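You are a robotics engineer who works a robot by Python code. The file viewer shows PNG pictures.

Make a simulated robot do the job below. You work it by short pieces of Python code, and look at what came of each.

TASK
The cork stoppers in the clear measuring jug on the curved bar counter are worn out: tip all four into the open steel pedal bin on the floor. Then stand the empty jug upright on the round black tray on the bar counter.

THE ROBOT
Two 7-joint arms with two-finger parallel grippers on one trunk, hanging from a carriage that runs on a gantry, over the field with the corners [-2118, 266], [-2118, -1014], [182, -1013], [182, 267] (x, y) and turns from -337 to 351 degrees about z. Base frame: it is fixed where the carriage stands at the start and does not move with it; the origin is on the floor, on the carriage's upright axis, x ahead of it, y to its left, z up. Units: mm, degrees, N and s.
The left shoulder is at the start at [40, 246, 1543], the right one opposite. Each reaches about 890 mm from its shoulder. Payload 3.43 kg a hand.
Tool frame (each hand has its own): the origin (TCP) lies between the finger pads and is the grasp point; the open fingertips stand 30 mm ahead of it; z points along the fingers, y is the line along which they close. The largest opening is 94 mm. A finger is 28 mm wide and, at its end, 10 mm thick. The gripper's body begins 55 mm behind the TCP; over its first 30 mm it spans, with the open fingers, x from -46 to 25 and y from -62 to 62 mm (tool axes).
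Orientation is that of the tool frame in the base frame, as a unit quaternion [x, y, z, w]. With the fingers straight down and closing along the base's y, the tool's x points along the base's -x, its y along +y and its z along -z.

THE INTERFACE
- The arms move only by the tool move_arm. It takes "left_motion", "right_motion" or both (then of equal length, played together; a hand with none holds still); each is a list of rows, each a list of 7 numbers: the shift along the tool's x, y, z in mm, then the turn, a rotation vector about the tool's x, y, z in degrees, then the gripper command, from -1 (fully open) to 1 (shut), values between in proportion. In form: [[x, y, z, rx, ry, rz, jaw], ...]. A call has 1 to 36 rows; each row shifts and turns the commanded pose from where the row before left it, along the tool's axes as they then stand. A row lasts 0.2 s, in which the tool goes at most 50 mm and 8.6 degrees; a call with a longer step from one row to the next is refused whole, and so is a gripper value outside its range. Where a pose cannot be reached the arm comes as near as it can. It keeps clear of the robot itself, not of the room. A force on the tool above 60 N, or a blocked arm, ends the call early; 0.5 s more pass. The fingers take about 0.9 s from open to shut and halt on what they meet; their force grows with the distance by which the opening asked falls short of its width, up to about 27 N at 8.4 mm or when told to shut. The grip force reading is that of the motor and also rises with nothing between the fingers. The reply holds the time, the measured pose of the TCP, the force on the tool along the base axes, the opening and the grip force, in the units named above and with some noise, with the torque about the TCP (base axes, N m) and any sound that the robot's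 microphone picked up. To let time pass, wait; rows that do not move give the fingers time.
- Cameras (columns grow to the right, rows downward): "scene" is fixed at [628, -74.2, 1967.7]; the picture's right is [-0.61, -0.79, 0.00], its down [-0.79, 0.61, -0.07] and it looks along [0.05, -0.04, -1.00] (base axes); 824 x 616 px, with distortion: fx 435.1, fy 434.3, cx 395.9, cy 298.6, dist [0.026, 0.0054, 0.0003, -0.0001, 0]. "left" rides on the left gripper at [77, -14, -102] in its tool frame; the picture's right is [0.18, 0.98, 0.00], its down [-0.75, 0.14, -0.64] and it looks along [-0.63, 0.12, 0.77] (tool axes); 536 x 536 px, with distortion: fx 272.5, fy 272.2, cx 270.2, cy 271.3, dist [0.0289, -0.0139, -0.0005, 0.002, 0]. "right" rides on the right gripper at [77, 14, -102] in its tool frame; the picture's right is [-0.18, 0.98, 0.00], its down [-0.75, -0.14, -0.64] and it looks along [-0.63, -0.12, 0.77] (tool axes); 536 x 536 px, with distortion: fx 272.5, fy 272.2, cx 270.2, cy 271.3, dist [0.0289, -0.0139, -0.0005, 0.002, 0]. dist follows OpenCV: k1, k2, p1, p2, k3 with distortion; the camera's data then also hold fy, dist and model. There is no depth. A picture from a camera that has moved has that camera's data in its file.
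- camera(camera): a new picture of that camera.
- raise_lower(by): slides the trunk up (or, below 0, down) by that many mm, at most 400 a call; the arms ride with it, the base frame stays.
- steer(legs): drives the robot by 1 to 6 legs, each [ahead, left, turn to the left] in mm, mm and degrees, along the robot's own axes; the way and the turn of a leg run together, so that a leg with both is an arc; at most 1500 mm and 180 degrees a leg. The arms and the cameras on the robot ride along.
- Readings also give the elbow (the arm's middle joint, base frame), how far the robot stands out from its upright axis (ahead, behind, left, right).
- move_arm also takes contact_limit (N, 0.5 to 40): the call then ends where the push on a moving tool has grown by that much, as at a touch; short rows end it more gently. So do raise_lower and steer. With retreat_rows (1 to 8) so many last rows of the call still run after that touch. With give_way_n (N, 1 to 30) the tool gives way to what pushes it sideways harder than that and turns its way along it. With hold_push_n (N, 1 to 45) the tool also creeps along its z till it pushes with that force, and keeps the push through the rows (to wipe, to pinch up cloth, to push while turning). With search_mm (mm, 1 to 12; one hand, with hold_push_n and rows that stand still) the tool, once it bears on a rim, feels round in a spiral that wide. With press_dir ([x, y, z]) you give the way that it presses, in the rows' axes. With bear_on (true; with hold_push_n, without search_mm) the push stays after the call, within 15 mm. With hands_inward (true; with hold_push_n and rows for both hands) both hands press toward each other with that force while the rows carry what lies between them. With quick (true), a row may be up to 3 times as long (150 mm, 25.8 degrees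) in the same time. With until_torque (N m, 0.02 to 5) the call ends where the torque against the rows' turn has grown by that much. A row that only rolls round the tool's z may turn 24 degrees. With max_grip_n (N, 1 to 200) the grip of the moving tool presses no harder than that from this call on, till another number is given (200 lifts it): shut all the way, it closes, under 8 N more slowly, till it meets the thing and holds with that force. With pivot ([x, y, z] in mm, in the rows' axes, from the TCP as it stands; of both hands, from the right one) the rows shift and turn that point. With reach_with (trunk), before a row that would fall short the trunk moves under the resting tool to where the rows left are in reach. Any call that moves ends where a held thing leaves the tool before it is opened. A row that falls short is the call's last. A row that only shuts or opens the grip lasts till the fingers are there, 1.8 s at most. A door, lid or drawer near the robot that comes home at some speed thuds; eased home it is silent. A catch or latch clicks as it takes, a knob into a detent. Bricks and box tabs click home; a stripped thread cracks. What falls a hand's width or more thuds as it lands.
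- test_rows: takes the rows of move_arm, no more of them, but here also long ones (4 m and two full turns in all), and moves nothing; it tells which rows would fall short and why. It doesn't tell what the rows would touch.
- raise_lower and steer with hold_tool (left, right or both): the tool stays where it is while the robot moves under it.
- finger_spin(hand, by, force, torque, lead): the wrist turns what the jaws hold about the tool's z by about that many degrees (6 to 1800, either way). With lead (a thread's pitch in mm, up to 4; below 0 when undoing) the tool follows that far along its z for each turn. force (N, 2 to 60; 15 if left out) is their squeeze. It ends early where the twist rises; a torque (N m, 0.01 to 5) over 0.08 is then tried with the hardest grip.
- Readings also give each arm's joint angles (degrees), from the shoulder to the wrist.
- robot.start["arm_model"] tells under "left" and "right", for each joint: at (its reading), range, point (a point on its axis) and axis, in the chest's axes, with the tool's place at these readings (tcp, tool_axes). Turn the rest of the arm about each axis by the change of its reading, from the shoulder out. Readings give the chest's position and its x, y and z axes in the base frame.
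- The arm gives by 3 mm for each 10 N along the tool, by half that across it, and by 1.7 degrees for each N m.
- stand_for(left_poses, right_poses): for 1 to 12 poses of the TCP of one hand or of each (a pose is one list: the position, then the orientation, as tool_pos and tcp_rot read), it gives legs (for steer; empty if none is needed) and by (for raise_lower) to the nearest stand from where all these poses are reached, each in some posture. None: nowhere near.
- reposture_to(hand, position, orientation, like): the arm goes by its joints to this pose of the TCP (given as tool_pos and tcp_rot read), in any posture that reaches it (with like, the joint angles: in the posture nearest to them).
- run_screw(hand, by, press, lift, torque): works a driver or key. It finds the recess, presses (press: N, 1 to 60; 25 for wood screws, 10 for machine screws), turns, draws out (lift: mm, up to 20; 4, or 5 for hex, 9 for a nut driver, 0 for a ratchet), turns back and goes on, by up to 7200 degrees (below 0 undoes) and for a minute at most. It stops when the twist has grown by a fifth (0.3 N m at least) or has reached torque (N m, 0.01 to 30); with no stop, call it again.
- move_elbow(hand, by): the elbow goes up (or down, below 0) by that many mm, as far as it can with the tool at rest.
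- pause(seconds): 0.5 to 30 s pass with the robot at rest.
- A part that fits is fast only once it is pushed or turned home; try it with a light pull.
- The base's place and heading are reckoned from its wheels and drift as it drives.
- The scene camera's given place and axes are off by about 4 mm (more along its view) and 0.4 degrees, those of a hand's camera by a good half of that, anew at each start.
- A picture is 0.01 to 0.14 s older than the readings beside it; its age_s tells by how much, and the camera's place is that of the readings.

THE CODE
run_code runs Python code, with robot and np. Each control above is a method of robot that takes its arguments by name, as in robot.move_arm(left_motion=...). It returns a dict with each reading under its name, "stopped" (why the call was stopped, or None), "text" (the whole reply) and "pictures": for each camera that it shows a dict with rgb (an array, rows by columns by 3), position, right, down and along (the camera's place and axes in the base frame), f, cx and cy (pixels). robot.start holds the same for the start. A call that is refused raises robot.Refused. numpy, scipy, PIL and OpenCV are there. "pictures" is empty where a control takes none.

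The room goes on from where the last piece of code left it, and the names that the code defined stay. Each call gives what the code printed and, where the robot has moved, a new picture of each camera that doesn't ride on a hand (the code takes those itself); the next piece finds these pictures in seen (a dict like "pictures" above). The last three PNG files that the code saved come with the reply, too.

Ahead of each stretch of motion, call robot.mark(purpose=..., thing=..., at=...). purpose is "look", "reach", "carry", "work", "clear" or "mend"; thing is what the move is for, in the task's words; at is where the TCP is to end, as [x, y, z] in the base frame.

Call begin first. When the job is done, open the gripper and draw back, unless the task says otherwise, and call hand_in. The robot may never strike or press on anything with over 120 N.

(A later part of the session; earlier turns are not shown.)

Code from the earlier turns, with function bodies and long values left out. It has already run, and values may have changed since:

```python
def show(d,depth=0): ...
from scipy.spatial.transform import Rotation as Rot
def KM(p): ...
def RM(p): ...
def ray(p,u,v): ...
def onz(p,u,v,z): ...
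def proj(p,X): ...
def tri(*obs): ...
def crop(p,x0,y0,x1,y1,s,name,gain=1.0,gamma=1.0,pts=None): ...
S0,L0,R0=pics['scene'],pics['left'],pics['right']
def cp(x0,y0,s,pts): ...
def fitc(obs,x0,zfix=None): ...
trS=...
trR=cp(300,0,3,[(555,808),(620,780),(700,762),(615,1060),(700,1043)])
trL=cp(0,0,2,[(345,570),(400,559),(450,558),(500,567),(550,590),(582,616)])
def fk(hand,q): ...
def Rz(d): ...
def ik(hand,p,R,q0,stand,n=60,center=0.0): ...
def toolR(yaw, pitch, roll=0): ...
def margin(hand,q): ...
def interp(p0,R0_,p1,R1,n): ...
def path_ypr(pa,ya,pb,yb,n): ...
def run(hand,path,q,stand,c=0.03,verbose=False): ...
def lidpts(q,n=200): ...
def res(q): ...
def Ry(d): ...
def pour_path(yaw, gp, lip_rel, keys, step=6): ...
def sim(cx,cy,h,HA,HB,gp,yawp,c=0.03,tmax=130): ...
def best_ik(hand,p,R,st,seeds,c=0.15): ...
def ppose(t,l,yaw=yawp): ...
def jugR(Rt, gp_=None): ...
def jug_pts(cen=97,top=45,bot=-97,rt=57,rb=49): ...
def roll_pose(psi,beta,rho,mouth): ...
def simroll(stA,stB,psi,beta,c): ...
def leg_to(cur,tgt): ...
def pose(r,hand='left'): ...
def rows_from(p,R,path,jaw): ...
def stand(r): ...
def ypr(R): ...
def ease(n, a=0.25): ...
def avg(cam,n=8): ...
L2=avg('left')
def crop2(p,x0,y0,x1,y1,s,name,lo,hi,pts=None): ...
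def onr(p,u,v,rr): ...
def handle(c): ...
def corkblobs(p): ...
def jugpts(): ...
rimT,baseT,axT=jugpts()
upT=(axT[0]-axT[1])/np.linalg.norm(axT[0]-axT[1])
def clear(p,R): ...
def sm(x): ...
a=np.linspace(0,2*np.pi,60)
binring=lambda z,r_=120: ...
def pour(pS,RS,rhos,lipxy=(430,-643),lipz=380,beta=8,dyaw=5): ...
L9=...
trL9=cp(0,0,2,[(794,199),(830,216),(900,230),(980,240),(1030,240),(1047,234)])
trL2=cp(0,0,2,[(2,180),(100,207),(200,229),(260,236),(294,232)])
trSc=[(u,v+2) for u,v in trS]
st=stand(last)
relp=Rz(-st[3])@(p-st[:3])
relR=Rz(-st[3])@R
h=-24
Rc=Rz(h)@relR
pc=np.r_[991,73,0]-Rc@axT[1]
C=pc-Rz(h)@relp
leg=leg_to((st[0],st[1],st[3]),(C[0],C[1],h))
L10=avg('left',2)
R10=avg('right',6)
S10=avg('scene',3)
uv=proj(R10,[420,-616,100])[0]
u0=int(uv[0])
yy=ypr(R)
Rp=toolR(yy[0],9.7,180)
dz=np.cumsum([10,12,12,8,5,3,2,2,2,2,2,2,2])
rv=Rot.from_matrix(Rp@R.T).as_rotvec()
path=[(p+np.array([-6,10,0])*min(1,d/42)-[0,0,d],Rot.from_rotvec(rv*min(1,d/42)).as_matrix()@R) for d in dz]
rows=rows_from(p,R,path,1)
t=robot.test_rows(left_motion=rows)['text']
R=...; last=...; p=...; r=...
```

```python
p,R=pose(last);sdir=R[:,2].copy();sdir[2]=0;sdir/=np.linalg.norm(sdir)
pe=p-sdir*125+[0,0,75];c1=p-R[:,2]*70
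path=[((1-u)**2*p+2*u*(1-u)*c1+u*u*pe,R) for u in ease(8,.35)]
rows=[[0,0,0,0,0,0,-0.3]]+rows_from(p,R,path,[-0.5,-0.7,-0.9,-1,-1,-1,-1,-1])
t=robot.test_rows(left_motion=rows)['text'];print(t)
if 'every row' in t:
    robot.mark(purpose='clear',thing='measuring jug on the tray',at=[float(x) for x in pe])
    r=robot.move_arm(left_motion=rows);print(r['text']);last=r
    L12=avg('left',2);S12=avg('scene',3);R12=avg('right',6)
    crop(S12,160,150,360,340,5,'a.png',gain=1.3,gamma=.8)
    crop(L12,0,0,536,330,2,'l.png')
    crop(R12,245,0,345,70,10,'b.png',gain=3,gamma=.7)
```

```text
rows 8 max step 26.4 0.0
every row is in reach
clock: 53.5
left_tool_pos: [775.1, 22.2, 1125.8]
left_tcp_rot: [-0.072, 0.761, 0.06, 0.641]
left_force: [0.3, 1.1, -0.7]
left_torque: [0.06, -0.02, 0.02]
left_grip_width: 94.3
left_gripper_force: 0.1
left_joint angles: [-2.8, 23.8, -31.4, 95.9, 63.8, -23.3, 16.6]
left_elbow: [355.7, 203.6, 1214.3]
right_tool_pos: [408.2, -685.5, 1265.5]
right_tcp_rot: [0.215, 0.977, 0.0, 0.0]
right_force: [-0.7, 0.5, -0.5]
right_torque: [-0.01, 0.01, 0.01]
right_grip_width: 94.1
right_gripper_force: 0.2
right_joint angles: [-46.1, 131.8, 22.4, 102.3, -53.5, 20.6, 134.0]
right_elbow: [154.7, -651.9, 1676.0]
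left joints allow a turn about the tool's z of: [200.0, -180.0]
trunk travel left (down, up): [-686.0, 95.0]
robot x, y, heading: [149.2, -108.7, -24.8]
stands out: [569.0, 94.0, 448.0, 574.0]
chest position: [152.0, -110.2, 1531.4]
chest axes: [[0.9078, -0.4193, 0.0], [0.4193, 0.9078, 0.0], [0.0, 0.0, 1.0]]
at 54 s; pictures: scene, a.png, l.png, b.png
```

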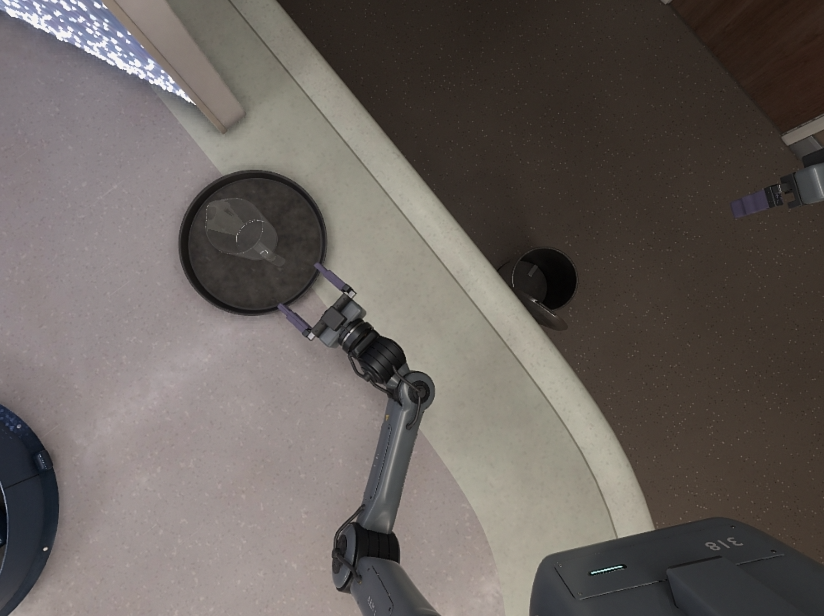

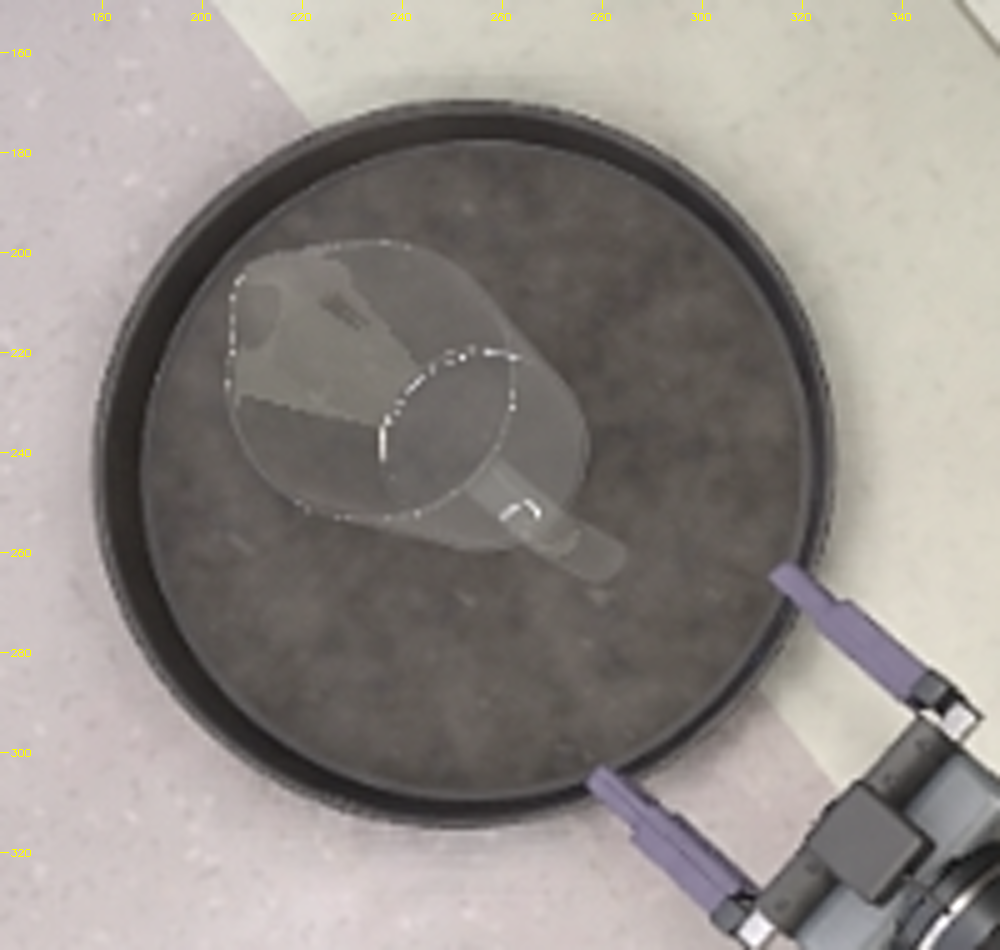

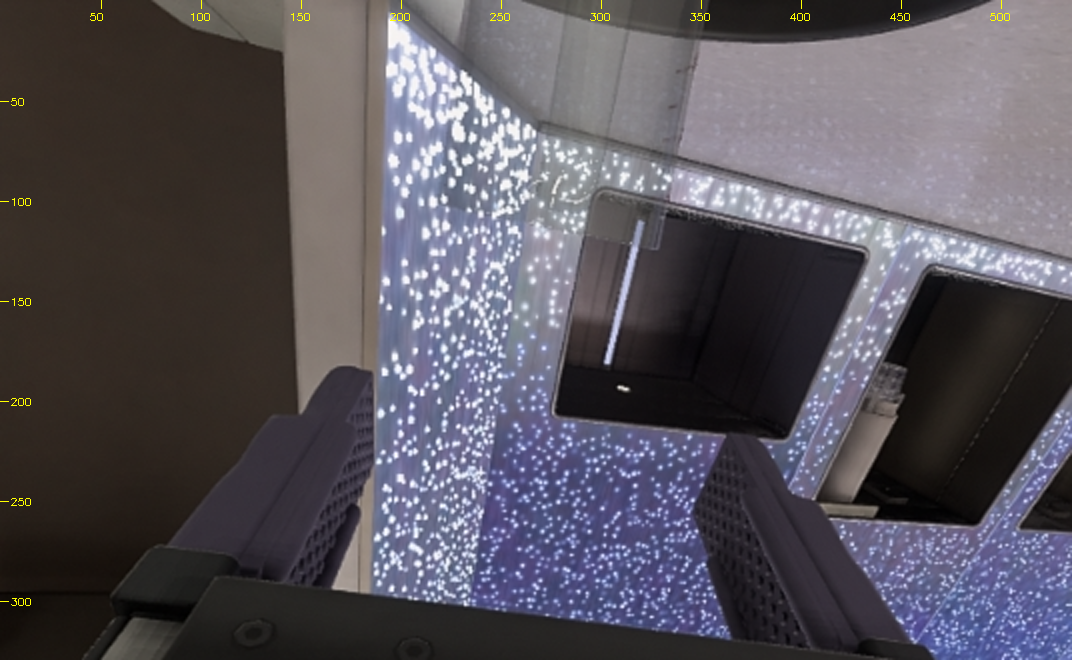

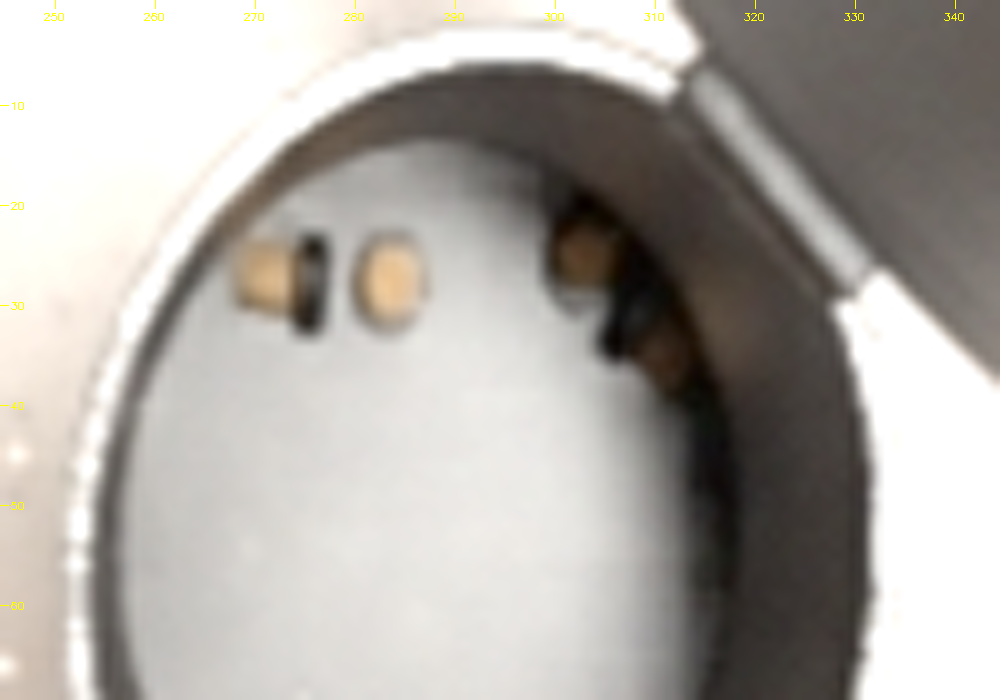

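Request:
hand_in()

```text
Handed in.
```

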